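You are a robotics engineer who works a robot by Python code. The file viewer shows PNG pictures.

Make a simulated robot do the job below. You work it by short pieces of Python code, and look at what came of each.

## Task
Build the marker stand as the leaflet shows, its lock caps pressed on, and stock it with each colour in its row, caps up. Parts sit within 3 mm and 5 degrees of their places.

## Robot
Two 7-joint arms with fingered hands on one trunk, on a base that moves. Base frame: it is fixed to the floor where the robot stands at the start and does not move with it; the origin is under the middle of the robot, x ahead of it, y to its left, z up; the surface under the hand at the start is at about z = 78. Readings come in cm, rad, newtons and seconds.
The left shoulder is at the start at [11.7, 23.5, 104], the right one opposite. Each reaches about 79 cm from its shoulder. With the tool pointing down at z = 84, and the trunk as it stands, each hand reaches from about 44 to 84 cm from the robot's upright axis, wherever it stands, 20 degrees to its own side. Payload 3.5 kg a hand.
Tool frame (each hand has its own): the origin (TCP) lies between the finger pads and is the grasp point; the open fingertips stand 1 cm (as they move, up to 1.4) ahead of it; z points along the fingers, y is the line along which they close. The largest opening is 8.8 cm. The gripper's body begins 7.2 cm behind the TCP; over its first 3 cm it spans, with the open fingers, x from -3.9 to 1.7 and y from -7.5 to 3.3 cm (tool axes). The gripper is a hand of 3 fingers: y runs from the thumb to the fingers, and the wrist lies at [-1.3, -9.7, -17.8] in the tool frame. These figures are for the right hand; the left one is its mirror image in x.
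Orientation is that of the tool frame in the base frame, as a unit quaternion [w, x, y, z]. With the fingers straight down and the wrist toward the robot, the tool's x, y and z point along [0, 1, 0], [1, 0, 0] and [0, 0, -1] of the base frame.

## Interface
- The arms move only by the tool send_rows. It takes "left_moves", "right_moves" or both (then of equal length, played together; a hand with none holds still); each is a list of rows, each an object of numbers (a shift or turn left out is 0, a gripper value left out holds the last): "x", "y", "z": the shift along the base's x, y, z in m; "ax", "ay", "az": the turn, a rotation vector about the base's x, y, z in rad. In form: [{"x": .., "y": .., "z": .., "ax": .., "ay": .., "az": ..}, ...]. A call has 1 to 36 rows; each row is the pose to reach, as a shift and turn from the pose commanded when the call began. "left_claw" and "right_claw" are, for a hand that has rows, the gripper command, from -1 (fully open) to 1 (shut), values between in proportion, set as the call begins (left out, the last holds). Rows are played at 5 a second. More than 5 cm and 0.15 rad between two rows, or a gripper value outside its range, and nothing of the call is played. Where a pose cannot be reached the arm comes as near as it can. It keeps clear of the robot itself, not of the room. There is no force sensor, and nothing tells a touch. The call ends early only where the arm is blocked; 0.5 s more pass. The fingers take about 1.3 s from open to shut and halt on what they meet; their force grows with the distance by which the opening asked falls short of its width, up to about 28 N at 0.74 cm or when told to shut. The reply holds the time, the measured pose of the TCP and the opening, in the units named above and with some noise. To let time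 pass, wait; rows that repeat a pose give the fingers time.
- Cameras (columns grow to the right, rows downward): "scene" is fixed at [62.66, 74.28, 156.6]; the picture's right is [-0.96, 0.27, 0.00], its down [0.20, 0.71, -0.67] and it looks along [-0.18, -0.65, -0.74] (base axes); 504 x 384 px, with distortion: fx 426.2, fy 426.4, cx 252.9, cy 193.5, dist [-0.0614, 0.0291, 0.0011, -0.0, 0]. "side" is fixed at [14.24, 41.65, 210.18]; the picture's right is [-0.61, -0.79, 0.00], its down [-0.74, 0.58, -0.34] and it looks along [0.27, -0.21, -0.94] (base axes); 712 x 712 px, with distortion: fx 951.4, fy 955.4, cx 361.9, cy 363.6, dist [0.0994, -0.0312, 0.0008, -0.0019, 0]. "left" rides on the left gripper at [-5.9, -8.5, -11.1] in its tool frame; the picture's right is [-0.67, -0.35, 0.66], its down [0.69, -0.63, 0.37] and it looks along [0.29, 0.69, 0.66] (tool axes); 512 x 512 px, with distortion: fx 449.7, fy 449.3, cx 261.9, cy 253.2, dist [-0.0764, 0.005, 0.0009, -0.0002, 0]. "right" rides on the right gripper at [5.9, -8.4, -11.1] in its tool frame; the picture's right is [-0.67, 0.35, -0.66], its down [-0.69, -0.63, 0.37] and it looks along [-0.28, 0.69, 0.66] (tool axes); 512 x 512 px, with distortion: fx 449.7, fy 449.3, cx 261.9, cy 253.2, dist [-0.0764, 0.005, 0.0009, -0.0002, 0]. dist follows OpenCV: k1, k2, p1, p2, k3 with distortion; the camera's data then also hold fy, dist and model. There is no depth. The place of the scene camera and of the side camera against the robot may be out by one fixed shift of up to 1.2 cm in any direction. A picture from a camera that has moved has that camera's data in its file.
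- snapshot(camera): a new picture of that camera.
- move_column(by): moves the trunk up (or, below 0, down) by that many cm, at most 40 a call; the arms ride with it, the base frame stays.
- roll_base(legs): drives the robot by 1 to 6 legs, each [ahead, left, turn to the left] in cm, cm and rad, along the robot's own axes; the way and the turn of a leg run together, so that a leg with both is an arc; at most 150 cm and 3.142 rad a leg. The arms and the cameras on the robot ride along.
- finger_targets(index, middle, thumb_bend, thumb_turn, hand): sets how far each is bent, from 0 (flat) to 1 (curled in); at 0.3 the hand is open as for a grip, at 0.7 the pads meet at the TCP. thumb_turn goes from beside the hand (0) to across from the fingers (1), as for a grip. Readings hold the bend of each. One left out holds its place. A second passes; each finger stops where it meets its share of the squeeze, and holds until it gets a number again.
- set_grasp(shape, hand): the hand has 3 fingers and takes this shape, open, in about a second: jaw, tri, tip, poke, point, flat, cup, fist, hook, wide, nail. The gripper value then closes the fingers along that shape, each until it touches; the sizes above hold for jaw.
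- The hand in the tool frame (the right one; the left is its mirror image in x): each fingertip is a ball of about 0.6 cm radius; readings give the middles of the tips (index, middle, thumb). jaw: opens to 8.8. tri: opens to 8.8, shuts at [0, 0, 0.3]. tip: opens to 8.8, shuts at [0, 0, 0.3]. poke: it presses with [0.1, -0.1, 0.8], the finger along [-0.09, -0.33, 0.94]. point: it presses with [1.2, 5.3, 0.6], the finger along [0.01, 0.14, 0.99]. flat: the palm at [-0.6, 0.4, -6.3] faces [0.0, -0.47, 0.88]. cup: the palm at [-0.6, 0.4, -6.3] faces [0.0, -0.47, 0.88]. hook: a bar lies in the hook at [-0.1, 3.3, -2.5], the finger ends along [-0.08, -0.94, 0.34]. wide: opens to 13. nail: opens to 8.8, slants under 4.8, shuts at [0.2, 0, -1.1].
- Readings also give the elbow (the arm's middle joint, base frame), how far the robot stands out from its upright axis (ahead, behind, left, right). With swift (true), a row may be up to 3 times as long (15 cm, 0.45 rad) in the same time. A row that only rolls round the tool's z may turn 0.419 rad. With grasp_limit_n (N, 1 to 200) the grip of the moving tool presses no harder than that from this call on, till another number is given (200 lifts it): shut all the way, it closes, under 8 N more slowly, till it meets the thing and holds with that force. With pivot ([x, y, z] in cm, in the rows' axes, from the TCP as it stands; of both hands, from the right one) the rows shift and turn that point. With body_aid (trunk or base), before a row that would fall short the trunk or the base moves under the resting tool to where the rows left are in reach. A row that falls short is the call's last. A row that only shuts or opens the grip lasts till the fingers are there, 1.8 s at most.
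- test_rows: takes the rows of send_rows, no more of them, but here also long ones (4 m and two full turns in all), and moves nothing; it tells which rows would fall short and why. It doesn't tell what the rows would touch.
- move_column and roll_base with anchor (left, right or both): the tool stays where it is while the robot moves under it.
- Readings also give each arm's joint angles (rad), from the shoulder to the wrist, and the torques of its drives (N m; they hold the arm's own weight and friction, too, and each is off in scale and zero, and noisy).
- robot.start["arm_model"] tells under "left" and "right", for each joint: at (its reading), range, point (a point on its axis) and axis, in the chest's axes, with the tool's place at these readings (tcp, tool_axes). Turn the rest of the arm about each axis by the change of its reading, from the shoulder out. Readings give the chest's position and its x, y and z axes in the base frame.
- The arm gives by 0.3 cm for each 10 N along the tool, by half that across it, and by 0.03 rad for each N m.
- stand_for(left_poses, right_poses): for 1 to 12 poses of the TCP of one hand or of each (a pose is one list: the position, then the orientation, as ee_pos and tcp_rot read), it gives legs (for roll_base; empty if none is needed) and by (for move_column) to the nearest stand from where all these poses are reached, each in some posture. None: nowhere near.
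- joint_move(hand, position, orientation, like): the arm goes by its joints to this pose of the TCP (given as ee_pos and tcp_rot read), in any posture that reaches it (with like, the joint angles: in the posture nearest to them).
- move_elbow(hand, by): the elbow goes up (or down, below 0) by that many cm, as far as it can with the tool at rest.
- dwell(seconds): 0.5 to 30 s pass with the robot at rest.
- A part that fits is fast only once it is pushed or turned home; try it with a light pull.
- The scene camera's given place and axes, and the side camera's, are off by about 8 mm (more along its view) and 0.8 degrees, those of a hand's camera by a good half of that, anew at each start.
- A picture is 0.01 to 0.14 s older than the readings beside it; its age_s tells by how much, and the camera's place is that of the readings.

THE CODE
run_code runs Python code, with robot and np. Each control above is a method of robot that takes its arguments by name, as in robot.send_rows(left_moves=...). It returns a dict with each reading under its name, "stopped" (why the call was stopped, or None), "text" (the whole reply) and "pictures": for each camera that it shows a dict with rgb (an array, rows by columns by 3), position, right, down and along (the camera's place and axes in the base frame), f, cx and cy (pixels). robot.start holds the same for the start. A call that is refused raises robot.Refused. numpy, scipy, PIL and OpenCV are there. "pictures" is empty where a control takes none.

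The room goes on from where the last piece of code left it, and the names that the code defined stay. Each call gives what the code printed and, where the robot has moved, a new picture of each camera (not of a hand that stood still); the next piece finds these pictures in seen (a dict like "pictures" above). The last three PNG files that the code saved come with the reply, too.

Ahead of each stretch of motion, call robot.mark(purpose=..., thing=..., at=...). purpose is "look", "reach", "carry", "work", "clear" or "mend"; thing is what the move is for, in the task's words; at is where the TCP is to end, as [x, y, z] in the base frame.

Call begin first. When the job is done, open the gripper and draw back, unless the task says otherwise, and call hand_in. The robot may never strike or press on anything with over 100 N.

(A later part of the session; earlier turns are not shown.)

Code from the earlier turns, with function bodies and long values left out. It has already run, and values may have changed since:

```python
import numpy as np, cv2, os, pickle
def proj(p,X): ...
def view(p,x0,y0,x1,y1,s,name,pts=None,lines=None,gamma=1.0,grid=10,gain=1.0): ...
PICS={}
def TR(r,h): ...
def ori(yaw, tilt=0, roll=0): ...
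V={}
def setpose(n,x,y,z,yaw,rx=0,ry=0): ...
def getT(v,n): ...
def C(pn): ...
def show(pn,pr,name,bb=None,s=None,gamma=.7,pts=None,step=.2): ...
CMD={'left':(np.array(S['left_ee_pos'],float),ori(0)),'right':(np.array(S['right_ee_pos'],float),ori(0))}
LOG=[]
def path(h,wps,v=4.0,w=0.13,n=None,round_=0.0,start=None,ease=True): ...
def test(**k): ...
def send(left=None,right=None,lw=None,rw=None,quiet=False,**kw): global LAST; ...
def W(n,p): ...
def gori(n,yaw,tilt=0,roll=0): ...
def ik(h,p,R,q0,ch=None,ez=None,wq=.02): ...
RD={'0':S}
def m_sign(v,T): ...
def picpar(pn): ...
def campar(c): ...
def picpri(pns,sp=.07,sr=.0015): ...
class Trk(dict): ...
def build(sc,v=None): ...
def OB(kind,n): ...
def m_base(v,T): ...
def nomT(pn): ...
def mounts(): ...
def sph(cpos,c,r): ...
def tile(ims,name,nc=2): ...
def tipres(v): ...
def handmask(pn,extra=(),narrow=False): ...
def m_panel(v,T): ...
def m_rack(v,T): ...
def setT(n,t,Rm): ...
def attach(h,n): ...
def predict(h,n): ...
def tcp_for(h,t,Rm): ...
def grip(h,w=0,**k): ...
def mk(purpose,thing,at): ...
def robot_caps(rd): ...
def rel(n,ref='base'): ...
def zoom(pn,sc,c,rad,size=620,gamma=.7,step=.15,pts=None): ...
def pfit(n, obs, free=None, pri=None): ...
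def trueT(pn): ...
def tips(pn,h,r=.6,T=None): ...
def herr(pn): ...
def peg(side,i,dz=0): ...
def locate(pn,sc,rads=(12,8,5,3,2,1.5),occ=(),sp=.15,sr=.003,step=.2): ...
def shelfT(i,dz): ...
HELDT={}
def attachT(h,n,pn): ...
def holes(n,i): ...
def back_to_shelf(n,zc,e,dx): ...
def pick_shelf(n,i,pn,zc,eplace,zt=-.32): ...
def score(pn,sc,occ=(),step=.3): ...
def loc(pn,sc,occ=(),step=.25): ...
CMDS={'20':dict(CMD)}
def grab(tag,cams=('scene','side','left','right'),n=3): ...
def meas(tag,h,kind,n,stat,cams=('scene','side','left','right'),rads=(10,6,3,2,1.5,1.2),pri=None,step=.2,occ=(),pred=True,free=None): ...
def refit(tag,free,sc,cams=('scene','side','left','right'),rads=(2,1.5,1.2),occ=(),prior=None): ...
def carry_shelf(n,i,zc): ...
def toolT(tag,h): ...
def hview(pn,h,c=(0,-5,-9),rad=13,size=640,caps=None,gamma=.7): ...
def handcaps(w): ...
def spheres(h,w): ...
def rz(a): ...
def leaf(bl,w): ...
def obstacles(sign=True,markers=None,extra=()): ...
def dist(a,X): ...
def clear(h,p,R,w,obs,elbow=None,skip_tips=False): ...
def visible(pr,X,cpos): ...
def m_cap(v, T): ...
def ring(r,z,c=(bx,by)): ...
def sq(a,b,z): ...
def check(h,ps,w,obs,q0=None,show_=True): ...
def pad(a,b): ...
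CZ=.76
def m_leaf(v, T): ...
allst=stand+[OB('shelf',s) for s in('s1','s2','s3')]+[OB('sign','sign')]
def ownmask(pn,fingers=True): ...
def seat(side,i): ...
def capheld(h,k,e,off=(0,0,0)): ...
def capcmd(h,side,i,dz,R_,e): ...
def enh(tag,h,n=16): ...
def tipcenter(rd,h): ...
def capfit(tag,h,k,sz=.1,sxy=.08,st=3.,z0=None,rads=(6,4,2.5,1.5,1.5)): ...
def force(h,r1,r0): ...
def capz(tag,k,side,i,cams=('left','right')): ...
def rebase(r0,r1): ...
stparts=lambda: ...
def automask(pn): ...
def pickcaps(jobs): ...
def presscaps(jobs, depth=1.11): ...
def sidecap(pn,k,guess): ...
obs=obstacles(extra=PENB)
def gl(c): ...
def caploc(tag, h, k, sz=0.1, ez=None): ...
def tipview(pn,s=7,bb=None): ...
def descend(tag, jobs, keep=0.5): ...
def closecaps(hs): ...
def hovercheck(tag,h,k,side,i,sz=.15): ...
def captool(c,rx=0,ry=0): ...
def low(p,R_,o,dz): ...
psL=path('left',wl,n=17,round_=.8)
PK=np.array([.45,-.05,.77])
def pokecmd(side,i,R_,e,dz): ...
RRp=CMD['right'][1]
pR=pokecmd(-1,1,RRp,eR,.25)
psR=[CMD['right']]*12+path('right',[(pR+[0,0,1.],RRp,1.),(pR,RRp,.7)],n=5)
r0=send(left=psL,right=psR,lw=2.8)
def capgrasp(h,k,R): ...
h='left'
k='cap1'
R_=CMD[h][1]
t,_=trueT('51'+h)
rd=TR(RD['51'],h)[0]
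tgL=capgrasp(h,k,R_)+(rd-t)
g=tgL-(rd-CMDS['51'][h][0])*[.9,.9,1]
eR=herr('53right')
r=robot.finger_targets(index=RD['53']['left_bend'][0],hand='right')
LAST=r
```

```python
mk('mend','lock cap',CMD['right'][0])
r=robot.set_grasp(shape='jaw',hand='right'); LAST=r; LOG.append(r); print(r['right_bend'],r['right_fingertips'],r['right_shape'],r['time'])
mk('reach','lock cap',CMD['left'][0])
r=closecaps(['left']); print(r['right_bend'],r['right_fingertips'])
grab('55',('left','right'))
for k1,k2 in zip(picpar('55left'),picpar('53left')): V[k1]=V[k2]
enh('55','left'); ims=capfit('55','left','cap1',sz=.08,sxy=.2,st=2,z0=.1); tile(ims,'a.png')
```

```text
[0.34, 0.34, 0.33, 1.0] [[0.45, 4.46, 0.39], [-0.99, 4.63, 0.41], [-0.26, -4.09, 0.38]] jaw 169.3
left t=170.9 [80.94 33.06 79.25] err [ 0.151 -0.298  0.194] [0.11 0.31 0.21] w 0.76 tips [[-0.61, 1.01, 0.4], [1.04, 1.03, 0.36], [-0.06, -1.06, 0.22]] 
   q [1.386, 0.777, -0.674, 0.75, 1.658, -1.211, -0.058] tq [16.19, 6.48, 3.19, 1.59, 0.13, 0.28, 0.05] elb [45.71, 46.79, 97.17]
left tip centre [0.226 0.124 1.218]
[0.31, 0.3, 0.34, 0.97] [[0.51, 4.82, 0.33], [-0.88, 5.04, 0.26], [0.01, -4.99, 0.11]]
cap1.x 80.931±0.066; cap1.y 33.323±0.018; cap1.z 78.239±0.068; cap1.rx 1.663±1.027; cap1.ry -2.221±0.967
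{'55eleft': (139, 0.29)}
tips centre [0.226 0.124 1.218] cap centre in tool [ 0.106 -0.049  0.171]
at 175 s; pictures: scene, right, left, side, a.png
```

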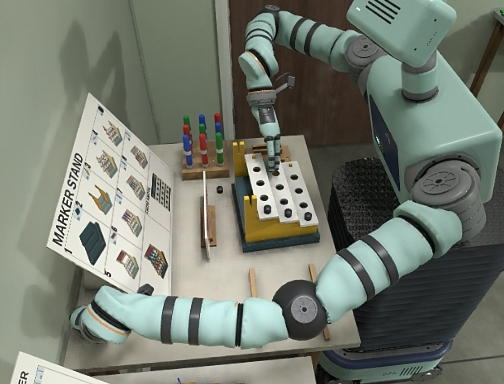

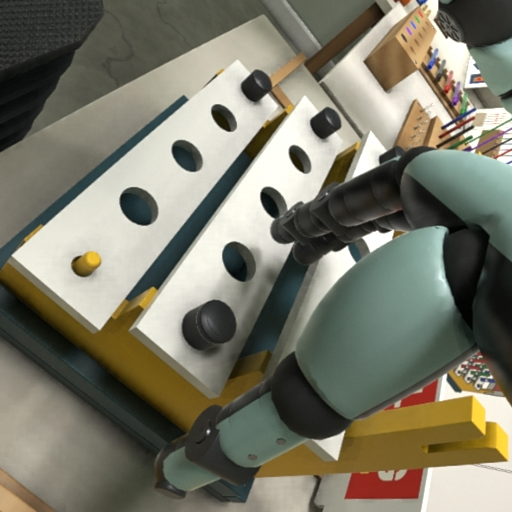

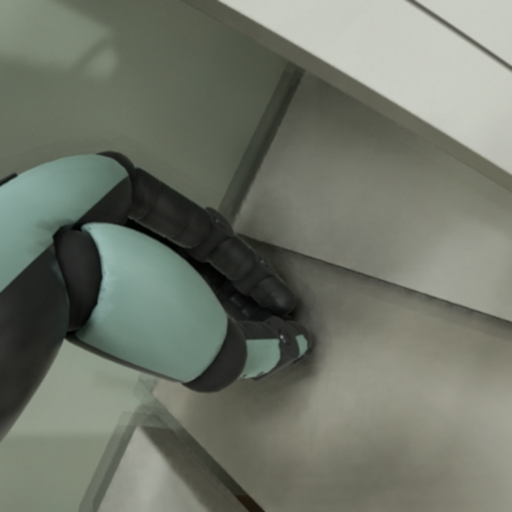

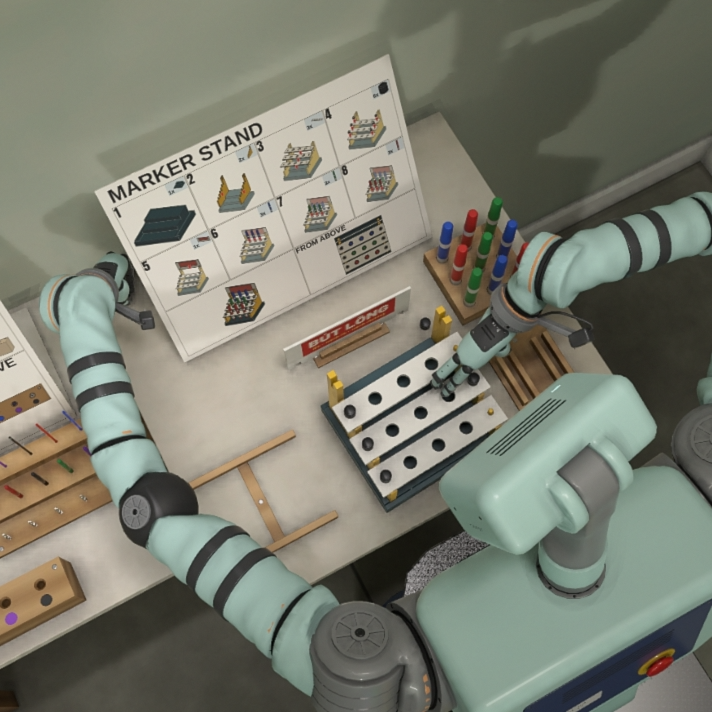

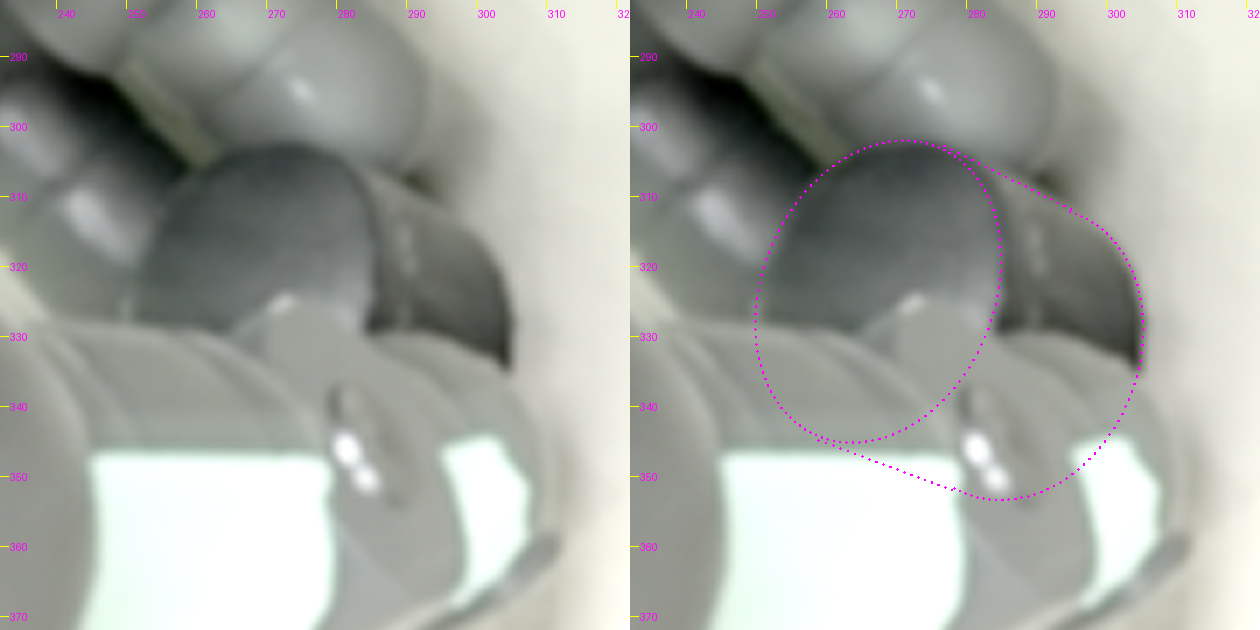

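```python
def idxcmd(h,side,i,R_,e,dz): return seat(side,i)+[0,0,1.25+dz]-R_.apply([.45 if h=='right' else -.48,1.95,.92])-e
eR=np.array([.3,-.03,.06]); pR=idxcmd('right',-1,1,RRp,eR,.3); print(pR-CMD['right'][0],clear('right',pR-[0,0,1.2],RRp,2.7,obs))
mk('work','lock cap',pR-[0,0,1.2])
r0=send(right=path('right',[(pR+[0,0,.1],RRp,.8)],n=4)+[(pR,RRp)],rw=2.7,grasp_limit_n=200)
grab('56',('right',),n=2); loc('56right',allst); herr('56right')
t,Rt=trueT('56right'); print('index over cap',t+Rt@r0['right_fingertips'][0]-seat(-1,1))
tile([tipview('56right',5,[190,220,330,360])],'a.png',1)
```

```text
[-0.268 -1.958 -0.08 ] (0.3, 's2', 3)
right t=176.5 [37.41  2.01 90.31] err [0.295 0.028 0.227] [-0.01 -0.11  0.07] w 2.83 tips [[0.53, 1.71, 0.31], [-0.86, 1.9, 0.31], [0.09, -2.0, 0.27]] 
   q [1.435, 1.285, -0.888, 2.342, 2.203, -1.241, 0.061] tq [9.38, 4.54, 5.15, -0.91, 0.16, 0.26, 0.14] elb [24.37, -33.3, 104.77]
56right true [37.407  1.987 90.25 ] true-cmd [0.291 0.006 0.167] [ 0.025 -0.085 -0.032]
index over cap [-0.113 -0.194  2.267]
at 176 s; pictures: scene, right, side, a.png
```

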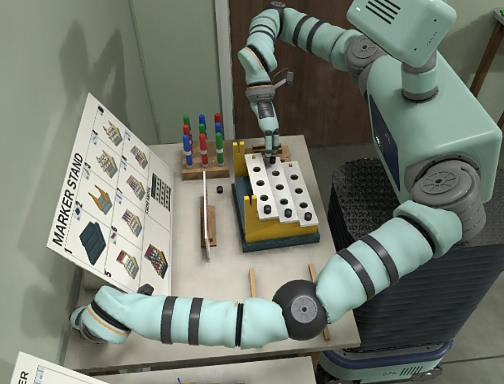

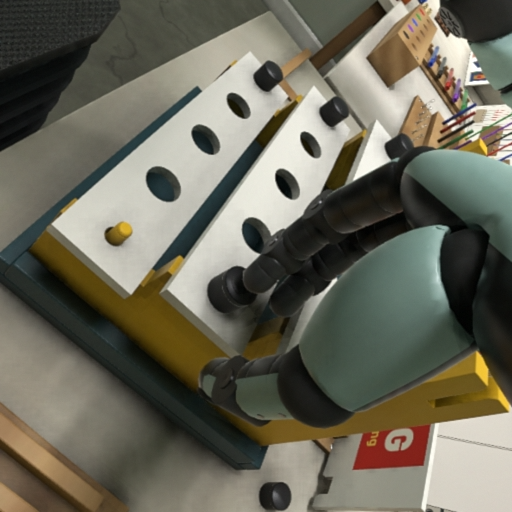

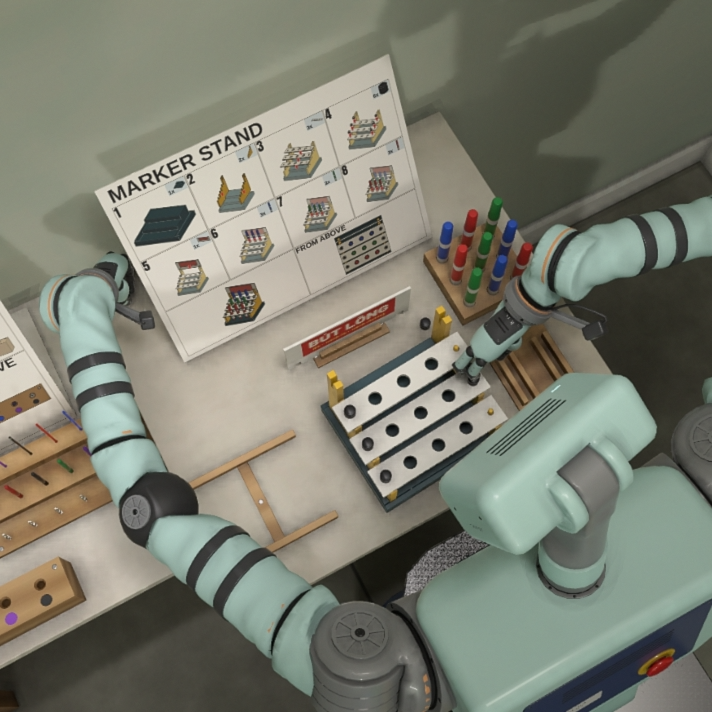

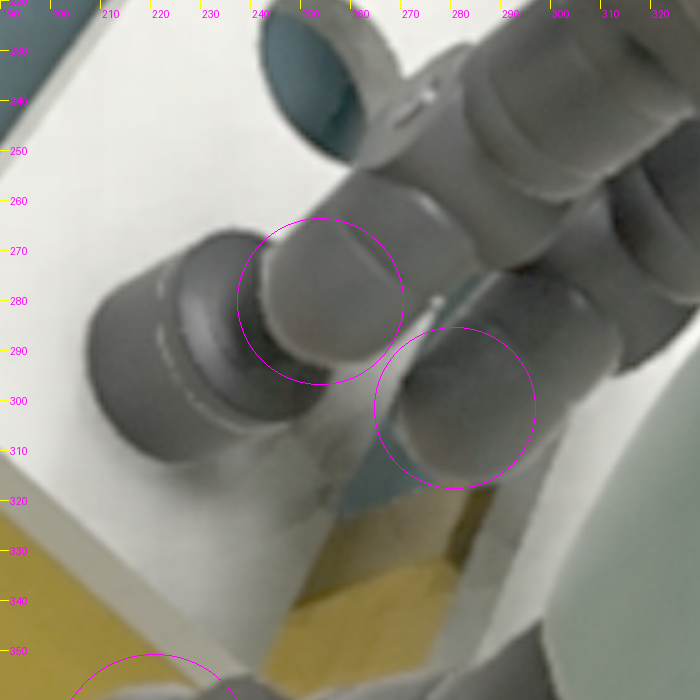

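```python
r=send(right=path('right',[(pR-[0,0,1.05],RRp,.4)],n=3)); print(force('right',r,r0),r['right_bend'])
F=force('right',r,r0)[2]; tp=np.array(r['right_fingertips'][0])
if np.abs(tp[:2]-[.48,1.85]).max()<.45 and F<24:
    r=send(right=path('right',[(pR-[0,0,1.05+min(.6,(27-F)/24)],RRp,.3)],n=2)); print(force('right',r,r0),r['right_bend'])
grab('57',('right',),n=2); loc('57right',allst); herr('57right')
tile([tipview('57right',5,[190,220,330,360])],'a.png',1)
```

```text
right t=177.6 [37.27  2.22 89.75] err [0.155 0.238 0.717] [ 0.68 -0.15 -0.06] w 2.68 tips [[0.53, 1.62, 0.21], [-0.89, 1.86, 0.34], [0.09, -2.0, 0.27]] 
   q [1.415, 1.278, -0.89, 2.339, 2.185, -1.225, 0.051] tq [4.26, 4.59, -0.28, 0.12, -0.48, -1.63, -0.12] elb [24.63, -33.33, 104.34]
[ 0.5  1.5 18.4] [0.62, 0.58, 0.57, 1.0]
right t=178.5 [37.29  2.25 89.74] err [0.175 0.268 1.065] [ 1.03 -0.06 -0.17] w 2.68 tips [[0.53, 1.62, 0.21], [-0.89, 1.86, 0.34], [0.09, -2.0, 0.27]] 
   q [1.408, 1.276, -0.888, 2.334, 2.187, -1.22, 0.042] tq [2.39, 4.07, -3.35, 0.7, -0.87, -2.56, -0.27] elb [24.32, -33.3, 104.09]
[ 0.5  1.3 28.5] [0.62, 0.58, 0.57, 1.0]
57right true [37.447  2.216 89.817] true-cmd [0.332 0.235 1.142] [ 1.112  0.02  -0.16 ]
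at 179 s; pictures: scene, right, side, a.png
```

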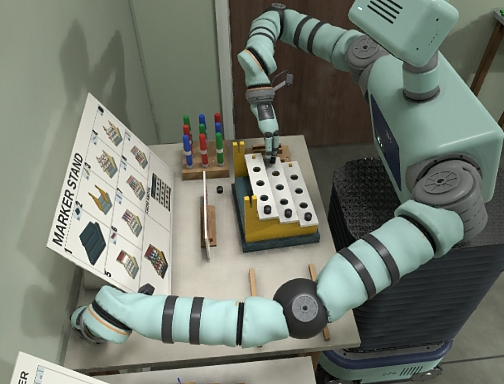

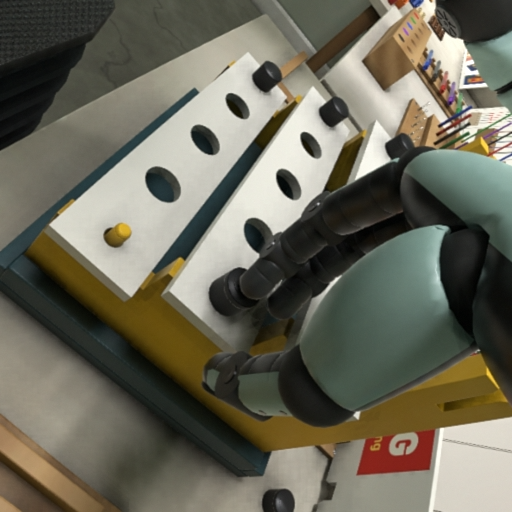

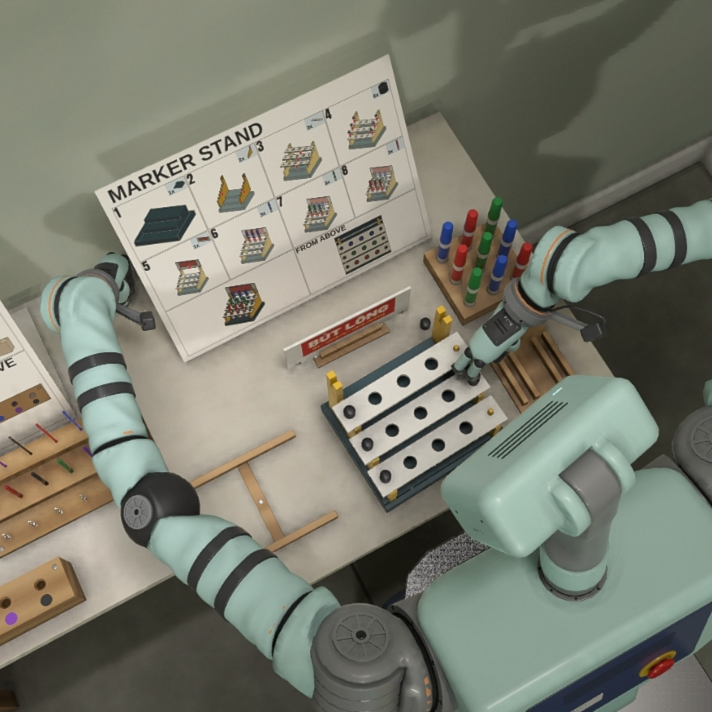

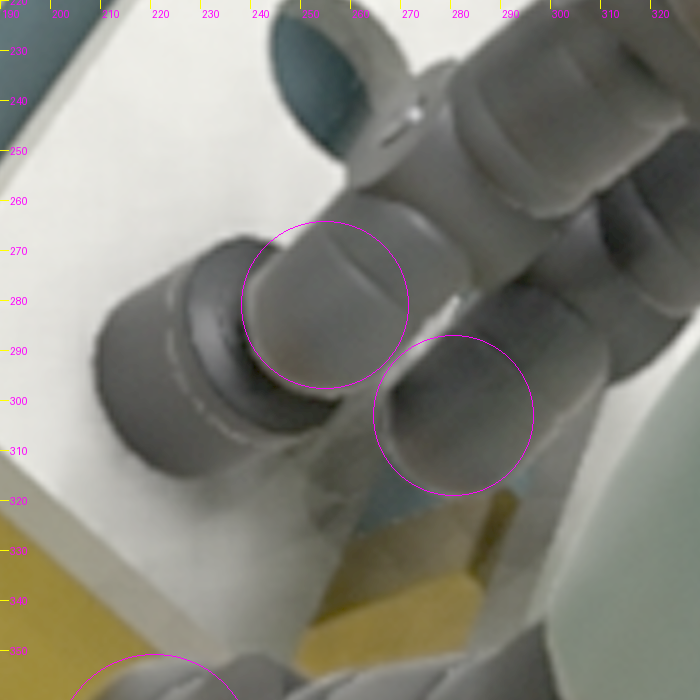

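```python
print(LAST['left_fingertips'],tipcenter(LAST,'left'))
h='left'; ctr=np.array([.1,-.05,.13]); Ri=CMD[h][1].inv(); HELDT[h]=(ctr+Ri.apply([0,0,-CZ]),Ri)
eL=np.array([.22,-.47,.2]); RLp=gori('base',-90)
hL=capcmd('left',-1,0,1.45,RLp,eL)
pL0,RL0=CMD['left']; pR0,RR0=CMD['right']
wl=[(pL0+[0,0,1.8],RL0,1.2),(pL0+[-1.5,1.,3.6],RL0,2.5),(np.array([72,37.3,85.]),ori(-34)),(np.array([60,37,89.]),ori(-45)),(np.array([43,30,93.]),ori(-70)),(np.array([35,17,92.]),ori(-90)),(hL+[0,2,2.2],RLp,3.),(hL,RLp,1.2)]
psL=path('left',wl,n=24,round_=.8)
wr=[(pR0+[0,0,2.5],RR0,1.5),(np.array([36,-7,94.]),RR0,3.)]
psR=path('right',wr,n=7,round_=.5); psR+= [psR[-1]]*17
check('left',psL,.8,obs); check('right',psR[2:8],2.7,obs)
print([clear('left',p,R,.8,obs) for p,R in psL]); test(left=psL,right=psR);
```

```text
[[-0.47, 0.47, 0.25], [0.99, 0.99, 0.4], [0.11, -0.98, 0.22]] [0.512 0.022 1.08 ]
left rows 24 min clearance (-3.29, 'penblock', 99, 14) ik err 0.43 margin 0.02 q [ 0.968 -0.072 -0.524  2.235  2.068 -2.842  1.254] elbow [33.582 28.521 80.639]
right rows 6 min clearance (0.76, 's3', 3, 0) ik err 0.00 margin 0.19 q [ 1.306  1.612 -0.731  2.271  2.592 -1.33  -0.303] elbow [ 15.491 -36.458 108.692]
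[(3.06, 'leaflet', 14), (3.5, 'wall', 4), (3.42, 'leaflet', 9), (2.9, 'leaflet', 9), (2.85, 'leaflet', 2), (3.25, 'leaflet', 2), (5.23, 'leaflet', 4), (8.03, 'leaflet', 4), (11.09, 'leaflet', 3), (11.88, 'sign', 0), (10.38, 'p1', 2), (8.26, 'p1', 2), (6.51, 'p1', 4), (4.26, 'p1', 4), (2.63, 's3', 3), (3.04, 's3', 3), (3.47, 's2', 3), (3.14, 's2', 3), (2.77, 's2', 3), (2.5, 's2', 3), (2.2, 's2', 3), (1.75, 's2', 3), (1.37, 'p2', 3), (1.18, 'p2', 3)]
every row is in reach
left fingertips at the last pose, as now bent (base frame): [[32.0, 4.2, 87.7], [33.5, 3.5, 87.6], [32.8, 5.6, 87.8]]
right fingertips at the last pose, as now bent (base frame): [[36.0, -5.3, 93.8], [37.4, -5.3, 93.7], [36.0, -9.0, 93.9]]
at 179 s; pictures: scene, side
```

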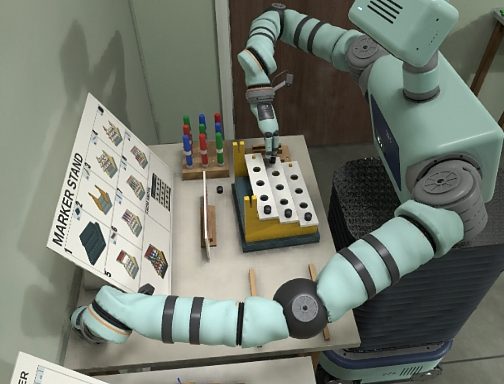

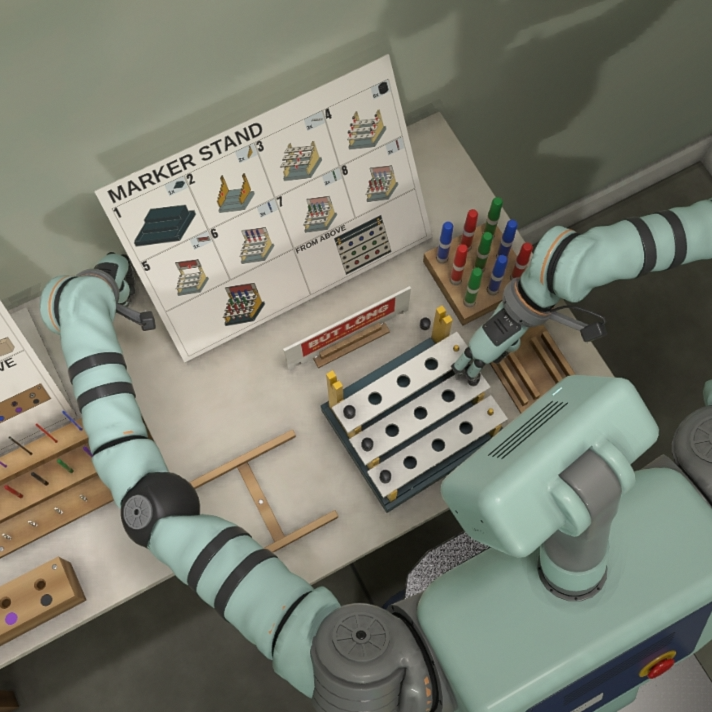

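```python
def qtraj(h,ps,q0=None,every=1):
    x=np.array(LAST[h+'_joint angles'] if q0 is None else q0)
    for i,(p_,R_) in enumerate(ps):
        x,e,pts=ik(h,p_,R_,x,wq=.05)
        if i%every==0 or i==len(ps)-1: print(i,p_.round(1),'%.2f'%e,x.round(2),pts[3].round(1))
qtraj('left',psL)
grab('58',('left',))
for k1,k2 in zip(picpar('58left'),picpar('53left')): V[k1]=V[k2]
enh('58','left'); tile([view(PICS['55eleft'][1],228,285,318,375,7,None),view(PICS['58eleft'][1],228,285,318,375,7,None)],'a.png')
```

```text
0 [80.8 33.4 79.6] 0.00 [ 1.4   0.76 -0.67  0.7   1.67 -1.21 -0.1 ] [45.8 46.2 97.2]
1 [80.5 33.6 80.9] 0.00 [ 1.4   0.79 -0.67  0.76  1.68 -1.24 -0.06] [45.7 47.1 97.6]
2 [79.  34.4 82.4] 0.00 [ 1.35  0.87 -0.67  0.92  1.69 -1.27  0.04] [44.8 49.7 97.6]
3 [76.2 35.6 83.7] 0.00 [ 1.27  1.   -0.66  1.16  1.69 -1.29  0.21] [43.  53.6 97.7]
4 [72.7 36.8 84.8] 0.00 [ 1.19  1.13 -0.65  1.4   1.69 -1.29  0.37] [40.7 57.3 98.3]
5 [69.1 37.2 86. ] 0.00 [ 1.12  1.24 -0.62  1.58  1.74 -1.29  0.42] [38.6 59.9 99.4]
6 [65.4 37.1 87.2] 0.00 [ 1.06  1.34 -0.59  1.74  1.8  -1.28  0.44] [ 36.6  62.  100.7]
7 [61.8 37.  88.4] 0.00 [ 1.    1.44 -0.54  1.88  1.85 -1.25  0.44] [ 34.6  63.7 102.3]
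8 [58.2 36.2 89.4] 0.00 [ 0.95  1.52 -0.5   2.01  1.91 -1.22  0.43] [ 33.   64.9 103.8]
9 [54.7 34.8 90.3] 0.00 [ 0.92  1.58 -0.46  2.12  1.96 -1.2   0.41] [ 31.8  65.5 105.1]
10 [51.2 33.4 91.1] 0.00 [ 0.91  1.63 -0.42  2.23  2.02 -1.17  0.39] [ 31.   65.9 106.3]
11 [47.7 31.9 91.9] 0.00 [ 0.9   1.66 -0.39  2.33  2.07 -1.16  0.38] [ 30.3  66.1 107.3]
12 [44.3 30.3 92.6] 0.00 [ 0.94  1.66 -0.37  2.42  2.11 -1.17  0.4 ] [ 30.5  65.9 107.6]
13 [41.7 27.7 92.8] 0.00 [ 1.05  1.57 -0.43  2.48  2.1  -1.24  0.49] [ 32.8  64.8 106.2]
14 [39.6 24.5 92.6] 0.21 [ 0.94  0.72 -0.04  2.49  2.4  -2.41  1.16] [39.5 51.2 87.3]
15 [37.6 21.2 92.3] 0.43 [ 1.    0.46 -0.09  2.49  2.67 -2.84  1.53] [40.2 43.8 84.7]
16 [35.7 18.  92. ] 0.16 [ 1.04  0.37 -0.21  2.49  2.61 -2.84  1.53] [40.3 40.5 84.4]
17 [34.5 15.  91.6] 0.00 [ 1.06  0.28 -0.31  2.47  2.51 -2.84  1.53] [40.  37.5 84. ]
18 [33.8 12.2 91.1] 0.00 [ 1.07  0.2  -0.38  2.42  2.42 -2.84  1.49] [39.2 34.9 83.5]
19 [33.1  9.5 90.5] 0.00 [ 1.07  0.11 -0.44  2.36  2.32 -2.84  1.45] [38.1 32.4 83. ]
20 [32.6  7.3 89.9] 0.00 [ 1.05  0.03 -0.48  2.3   2.24 -2.84  1.38] [36.8 30.4 82.5]
21 [32.4  6.  89.1] 0.00 [ 1.02 -0.02 -0.51  2.27  2.16 -2.84  1.34] [35.5 29.4 81.8]
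22 [32.4  5.2 88.3] 0.00 [ 0.99 -0.05 -0.52  2.25  2.1  -2.84  1.28] [34.3 28.8 81. ]
23 [32.4  4.9 87.8] 0.00 [ 0.97 -0.07 -0.52  2.24  2.07 -2.84  1.25] [33.6 28.5 80.6]
at 179 s; pictures: a.png
```

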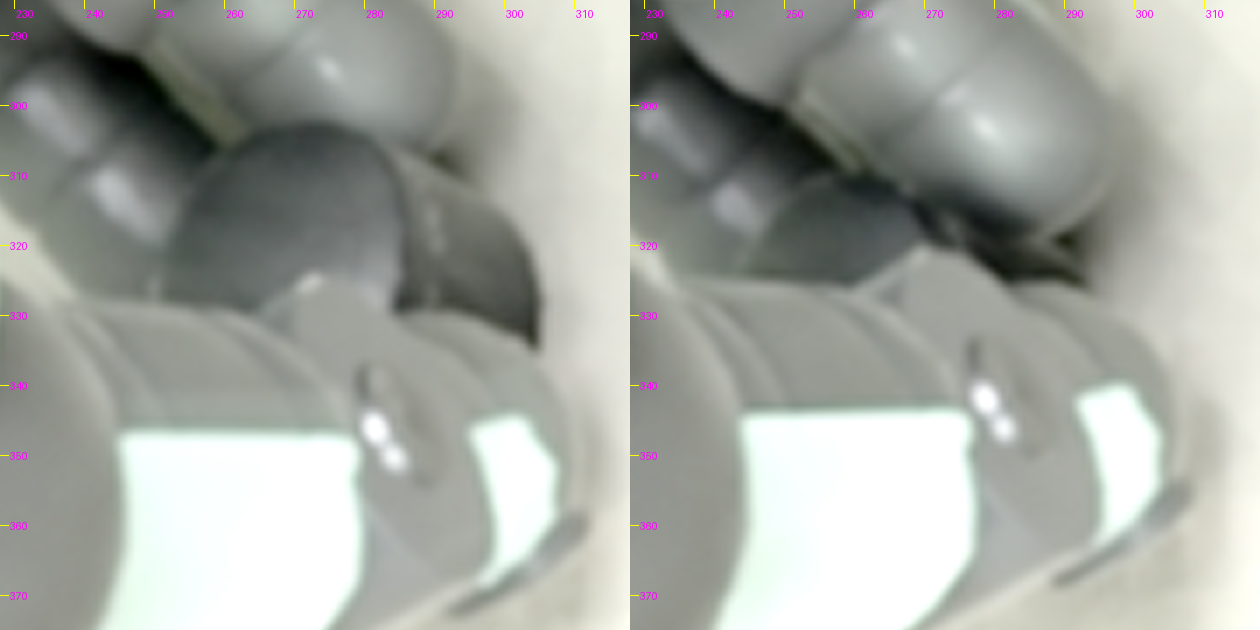

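```python
h='left'; pc,Rc_=CMD[h]; g=pc+Rc_.apply([.55,0,0])
wr=[(pR0+[0,0,2.5],RR0,1.5),(np.array([36,-7,94.]),RR0,3.)]
mk('mend','lock cap',g)
psR=path('right',wr,n=6,round_=.5)
r=send(left=[(pc,Rc_),(pc,Rc_),(pc,Rc_),(g,Rc_),(g,Rc_),(g,Rc_)],right=psR,lw=2.7)
grab('59',('left',))
setpose('cap1',81.2,33.7,78.25,0)
caploc('59',h,'cap1',ez=(trueT('51'+h)[0]-TR(RD['51'],h)[0]+TR(LAST,h)[0]-CMD[h][0])[2])
tile([zoom('59'+h,[OB('cap','cap1')],W('cap1',[0,0,.6]),2.5,gamma=.5)],'a.png',1)
pL0,RL0=CMD['left']
wl=[(pL0+[0,0,1.8],RL0,1.2),(pL0+[-1.5,1.,3.6],RL0,2.5),(np.array([72,37.3,85.5]),ori(-34)),(np.array([61,35,92.]),ori(-50)),(np.array([48,23,98.]),ori(-80)),(np.array([38,10,95.]),RLp),(hL+[.5,.5,2.2],RLp,3.),(hL,RLp,1.2)]
psL=path('left',wl,n=23,round_=.8)
check('left',psL,.8,obs); print([clear('left',p,R,.8,obs) for p,R in psL]); qtraj('left',psL,every=2); test(left=psL);
```

```text
left t=180.3 [81.27 33.43 79.26] err [ 0.142 -0.361  0.204] [0.11 0.31 0.21] w 2.48 tips [[-0.5, 1.86, 0.38], [0.92, 2.04, 0.37], [0.03, -1.98, 0.38]] 
   q [1.401, 0.763, -0.667, 0.698, 1.667, -1.211, -0.096] tq [16.28, 6.05, 2.7, 1.97, 0.13, 0.28, 0.09] elb [46.26, 46.41, 97.28]
right t=180.3 [36.31 -7.04 94.27] err [ 0.31 -0.04  0.27] [-0.13 -0.22  0.07] w 2.75 tips [[0.49, 1.94, 0.26], [-0.89, 1.86, 0.34], [0.09, -2.0, 0.27]] 
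   q [1.299, 1.632, -0.707, 2.281, 2.608, -1.332, -0.305] tq [7.71, 5.11, 4.77, -1.41, 0.2, 0.17, 0.12] elb [15.27, -36.36, 108.87]
cap1.x 81.098±0.056; cap1.y 33.728±0.011; cap1.z 78.220±0.064
{'59left': (149, 0.12)}
left score 16.860878180126186 cap moved [-0.102  0.028 -0.03 ] cap in tool [ 0.051 -0.184  0.193] e [ 0.085 -0.216  0.115]
left rows 23 min clearance (1.18, 'p2', 3, 22) ik err 0.00 margin 0.24 q [ 1.537  0.576 -1.026  2.271  1.654 -1.496  0.899] elbow [47.145 39.161 98.153]
[(2.88, 'wall', 4), (3.25, 'wall', 4), (3.89, 'leaflet', 9), (3.17, 'leaflet', 9), (2.87, 'leaflet', 2), (2.98, 'leaflet', 2), (4.67, 'leaflet', 4), (7.66, 'leaflet', 4), (10.71, 'leaflet', 3), (10.72, 'sign', 0), (8.65, 'p1', 1), (5.35, 'p1', 0), (2.91, 'p1', 0), (1.96, 'p1', 3), (1.86, 'p1', 6), (4.64, 'p1', 6), (4.83, 's3', 3), (4.08, 's3', 3), (3.8, 's3', 3), (2.45, 's2', 3), (1.57, 's2', 3), (1.26, 's2', 3), (1.18, 'p2', 3)]
0 [81.1 33.8 79.6] 0.00 [ 1.4   0.76 -0.66  0.68  1.67 -1.21 -0.12] [46.1 46.2 97.4]
2 [79.3 34.8 82.4] 0.00 [ 1.35  0.88 -0.66  0.91  1.7  -1.27  0.03] [45.  49.8 97.7]
4 [72.9 36.7 85.3] 0.00 [ 1.19  1.14 -0.65  1.4   1.7  -1.3   0.38] [41.  57.3 98.7]
6 [66.2 36.1 88.9] 0.00 [ 1.12  1.31 -0.59  1.7   1.84 -1.33  0.41] [ 37.9  61.1 101.1]
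8 [59.9 33.8 92.5] 0.00 [ 1.11  1.42 -0.53  1.91  2.   -1.37  0.4 ] [ 36.1  62.8 103.5]
10 [54.4 28.9 95. ] 0.00 [ 1.21  1.39 -0.54  2.05  2.12 -1.44  0.41] [ 37.4  61.8 104.2]
12 [49.  23.9 97.3] 0.00 [ 1.36  1.3  -0.58  2.14  2.22 -1.52  0.45] [ 40.1  59.1 104.7]
14 [44.2 18.  96.8] 0.00 [ 1.48  1.12 -0.68  2.22  2.17 -1.52  0.56] [ 43.5  54.5 104.2]
16 [39.5 12.  95.4] 0.00 [ 1.57  0.9  -0.79  2.24  2.05 -1.52  0.66] [ 46.4  48.1 103.3]
18 [35.6  7.8 92.6] 0.00 [ 1.59  0.73 -0.9   2.26  1.88 -1.5   0.79] [ 47.4  43.  101.7]
20 [32.9  5.3 89.5] 0.00 [ 1.57  0.61 -0.99  2.27  1.72 -1.5   0.89] [47.4 39.7 99.6]
22 [32.4  4.9 87.8] 0.00 [ 1.54  0.58 -1.03  2.27  1.65 -1.5   0.9 ] [47.1 39.2 98.2]
every row is in reach
left fingertips at the last pose, as now bent (base frame): [[31.9, 2.8, 87.6], [33.3, 2.5, 87.6], [32.8, 6.6, 87.7]]
at 180 s; pictures: scene, right, left, side, a.png
```

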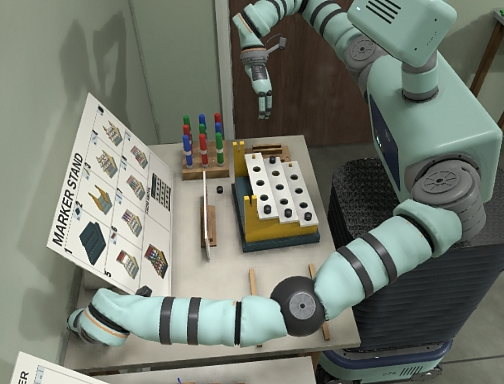

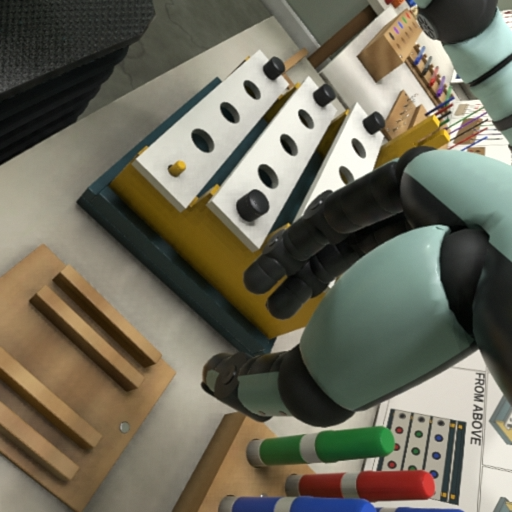

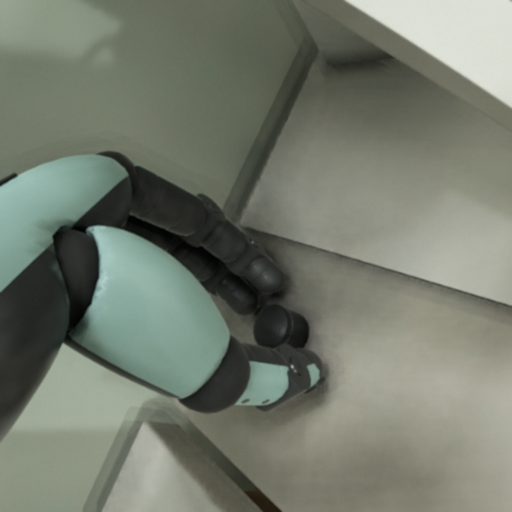

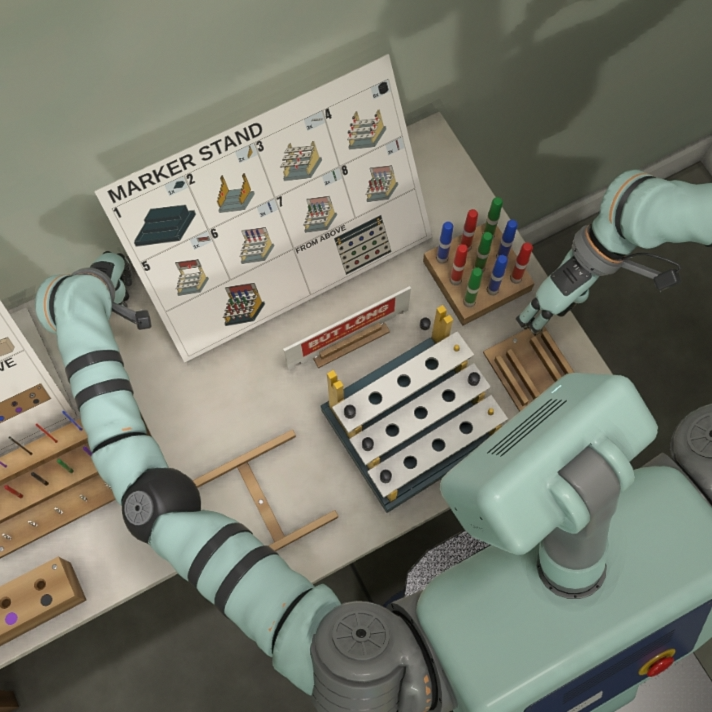

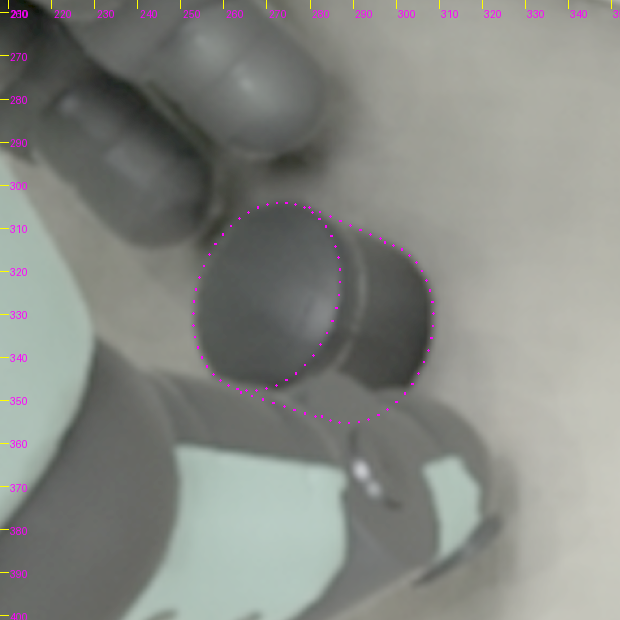

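```python
h='left'; pc,Rc_=CMD[h]; g=pc+Rc_.apply([.12,-.1,0])
r=send(left=[(g,Rc_)]*3,lw=.35,grasp_limit_n=8); c=tipcenter(r,h); print(c)
grab('60',('left',),n=1)
if 1.08<c[2]<1.32 and abs(c[0])<.42 and r['left_grip_width']>.55:
    HELDT[h]=(np.array([.15,-.03,.13])+Rc_.inv().apply([0,0,-CZ]),Rc_.inv()); hL=capcmd('left',-1,0,1.45,RLp,eL); pL0=g
    wl=[(pL0+[0,0,1.8],RL0,1.2),(pL0+[-1.5,1.,3.6],RL0,2.5),(np.array([72,37.3,85.5]),ori(-34)),(np.array([61,35,92.]),ori(-50)),(np.array([48,23,98.5]),ori(-80)),(np.array([38,10,95.]),RLp),(hL+[.5,.5,2.2],RLp,3.),(hL,RLp,1.2)]
    psL=path('left',wl,n=23,round_=.8); mk('carry','lock cap',hL)
    r=send(left=psL); grab('61')
    eL,oL,i1=hovercheck('61','left','cap1',-1,0)
    loc('61right',allst); enh('61','right',8); u=proj(C('61eright'),W('cap1',[0,0,.3])).astype(int); bb=[u[0]-35,u[1]-35,u[0]+35,u[1]+35]
    tile(i1+[view(PICS['61eright'][1],*bb,9,None),show('61eright',build([OB('cap','cap1')]+allst),None,bb=bb,s=9,gamma=1,step=.06)],'a.png')
```

```text
left t=181.9 [81.36 33.75 79.3 ] err [ 0.237 -0.197  0.244] [0.11 0.31 0.21] w 1.02 tips [[-0.33, 0.64, 0.17], [0.92, 1.21, 0.31], [-0.08, -0.93, 0.17]] 
   q [1.395, 0.771, -0.663, 0.71, 1.669, -1.211, -0.096] tq [15.81, 5.64, 3.05, 1.44, 0.19, 0.31, 0.01] elb [45.83, 46.72, 97.09]
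[0.716 0.002 1.225]
at 182 s; pictures: scene, left, side
```

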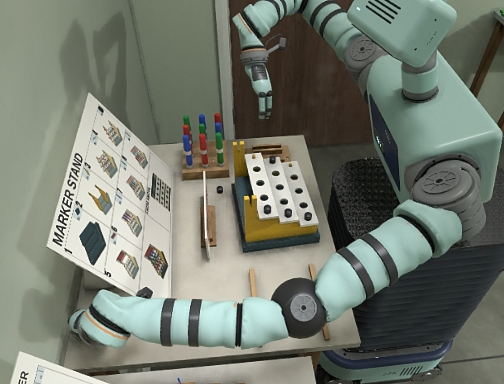

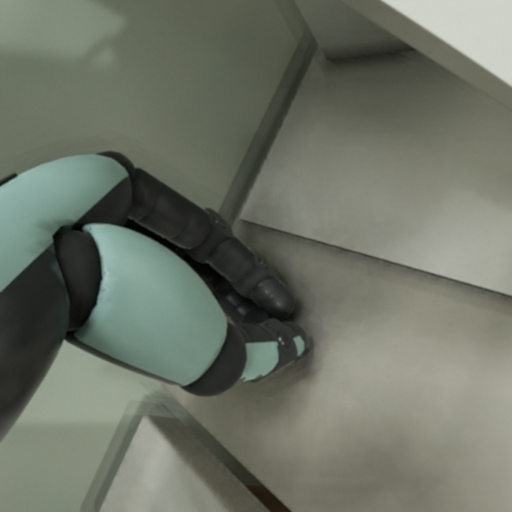

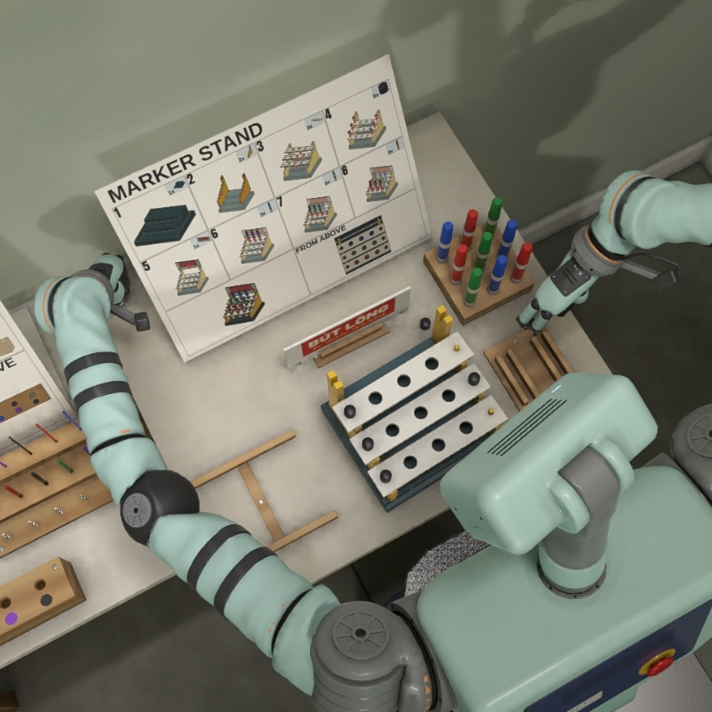

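```python
for k1,k2 in zip(picpar('60left'),picpar('59left')): V[k1]=V[k2]
enh('60','left'); tile([view(PICS[t+'eleft'][1],228,285,318,375,7,None) for t in('55','58','60','47')],'a.png')
```

```text
at 182 s; pictures: a.png
```

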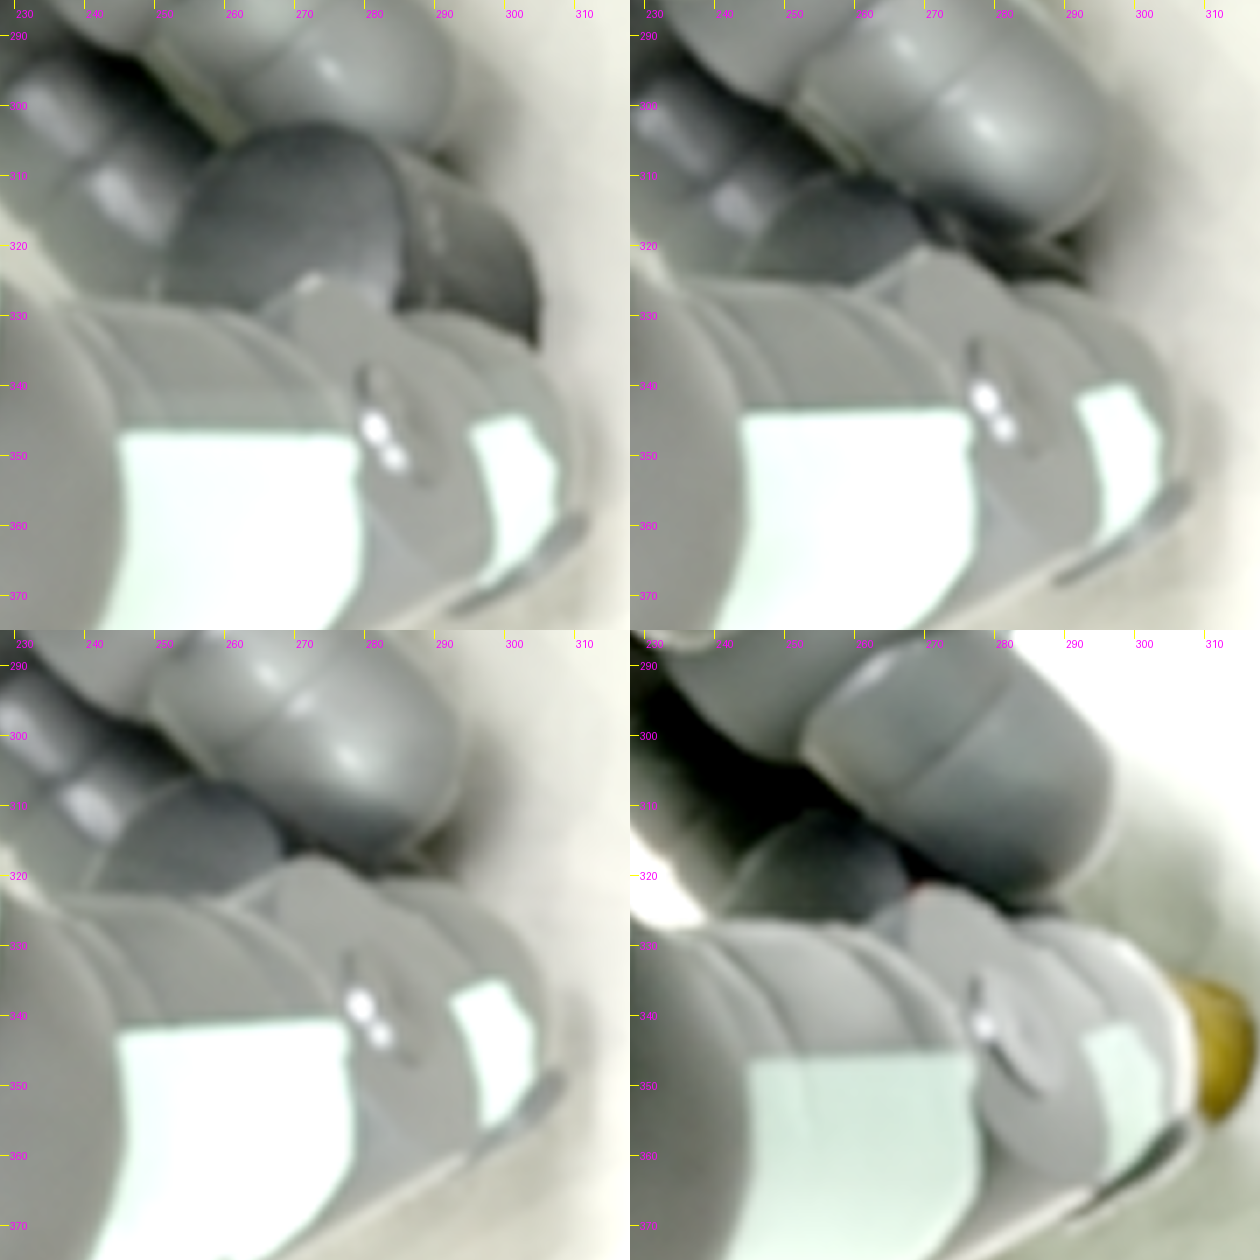

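```python
h='left'; pL0,RL0=CMD[h]
HELDT[h]=(np.array([.54,.05,-.05])+RL0.inv().apply([0,0,-CZ]),RL0.inv()); hL=capcmd('left',-1,0,1.5,RLp,eL)
mk('carry','lock cap',hL)
r=send(left=[(pL0+[0,0,.4],RL0),(pL0+[0,0,1.0],RL0)])
grab('61',('left',),n=1)
for k1,k2 in zip(picpar('61left'),picpar('59left')): V[k1]=V[k2]
enh('61','left'); tile([view(PICS[t+'eleft'][1],228,285,318,375,7,None) for t in('60','61')],'a.png')
```

```text
left t=182.8 [81.15 33.7  80.17] err [ 0.027 -0.247  0.114] [0.11 0.31 0.21] w 0.98 tips [[-0.51, 0.67, 0.13], [1.05, 1.12, 0.36], [-0.08, -0.93, 0.17]] 
   q [1.403, 0.782, -0.661, 0.724, 1.672, -1.234, -0.075] tq [15.93, 6.68, 2.68, 1.91, 0.1, 0.21, 0.05] elb [45.87, 46.8, 97.77]
at 183 s; pictures: scene, left, side, a.png
```

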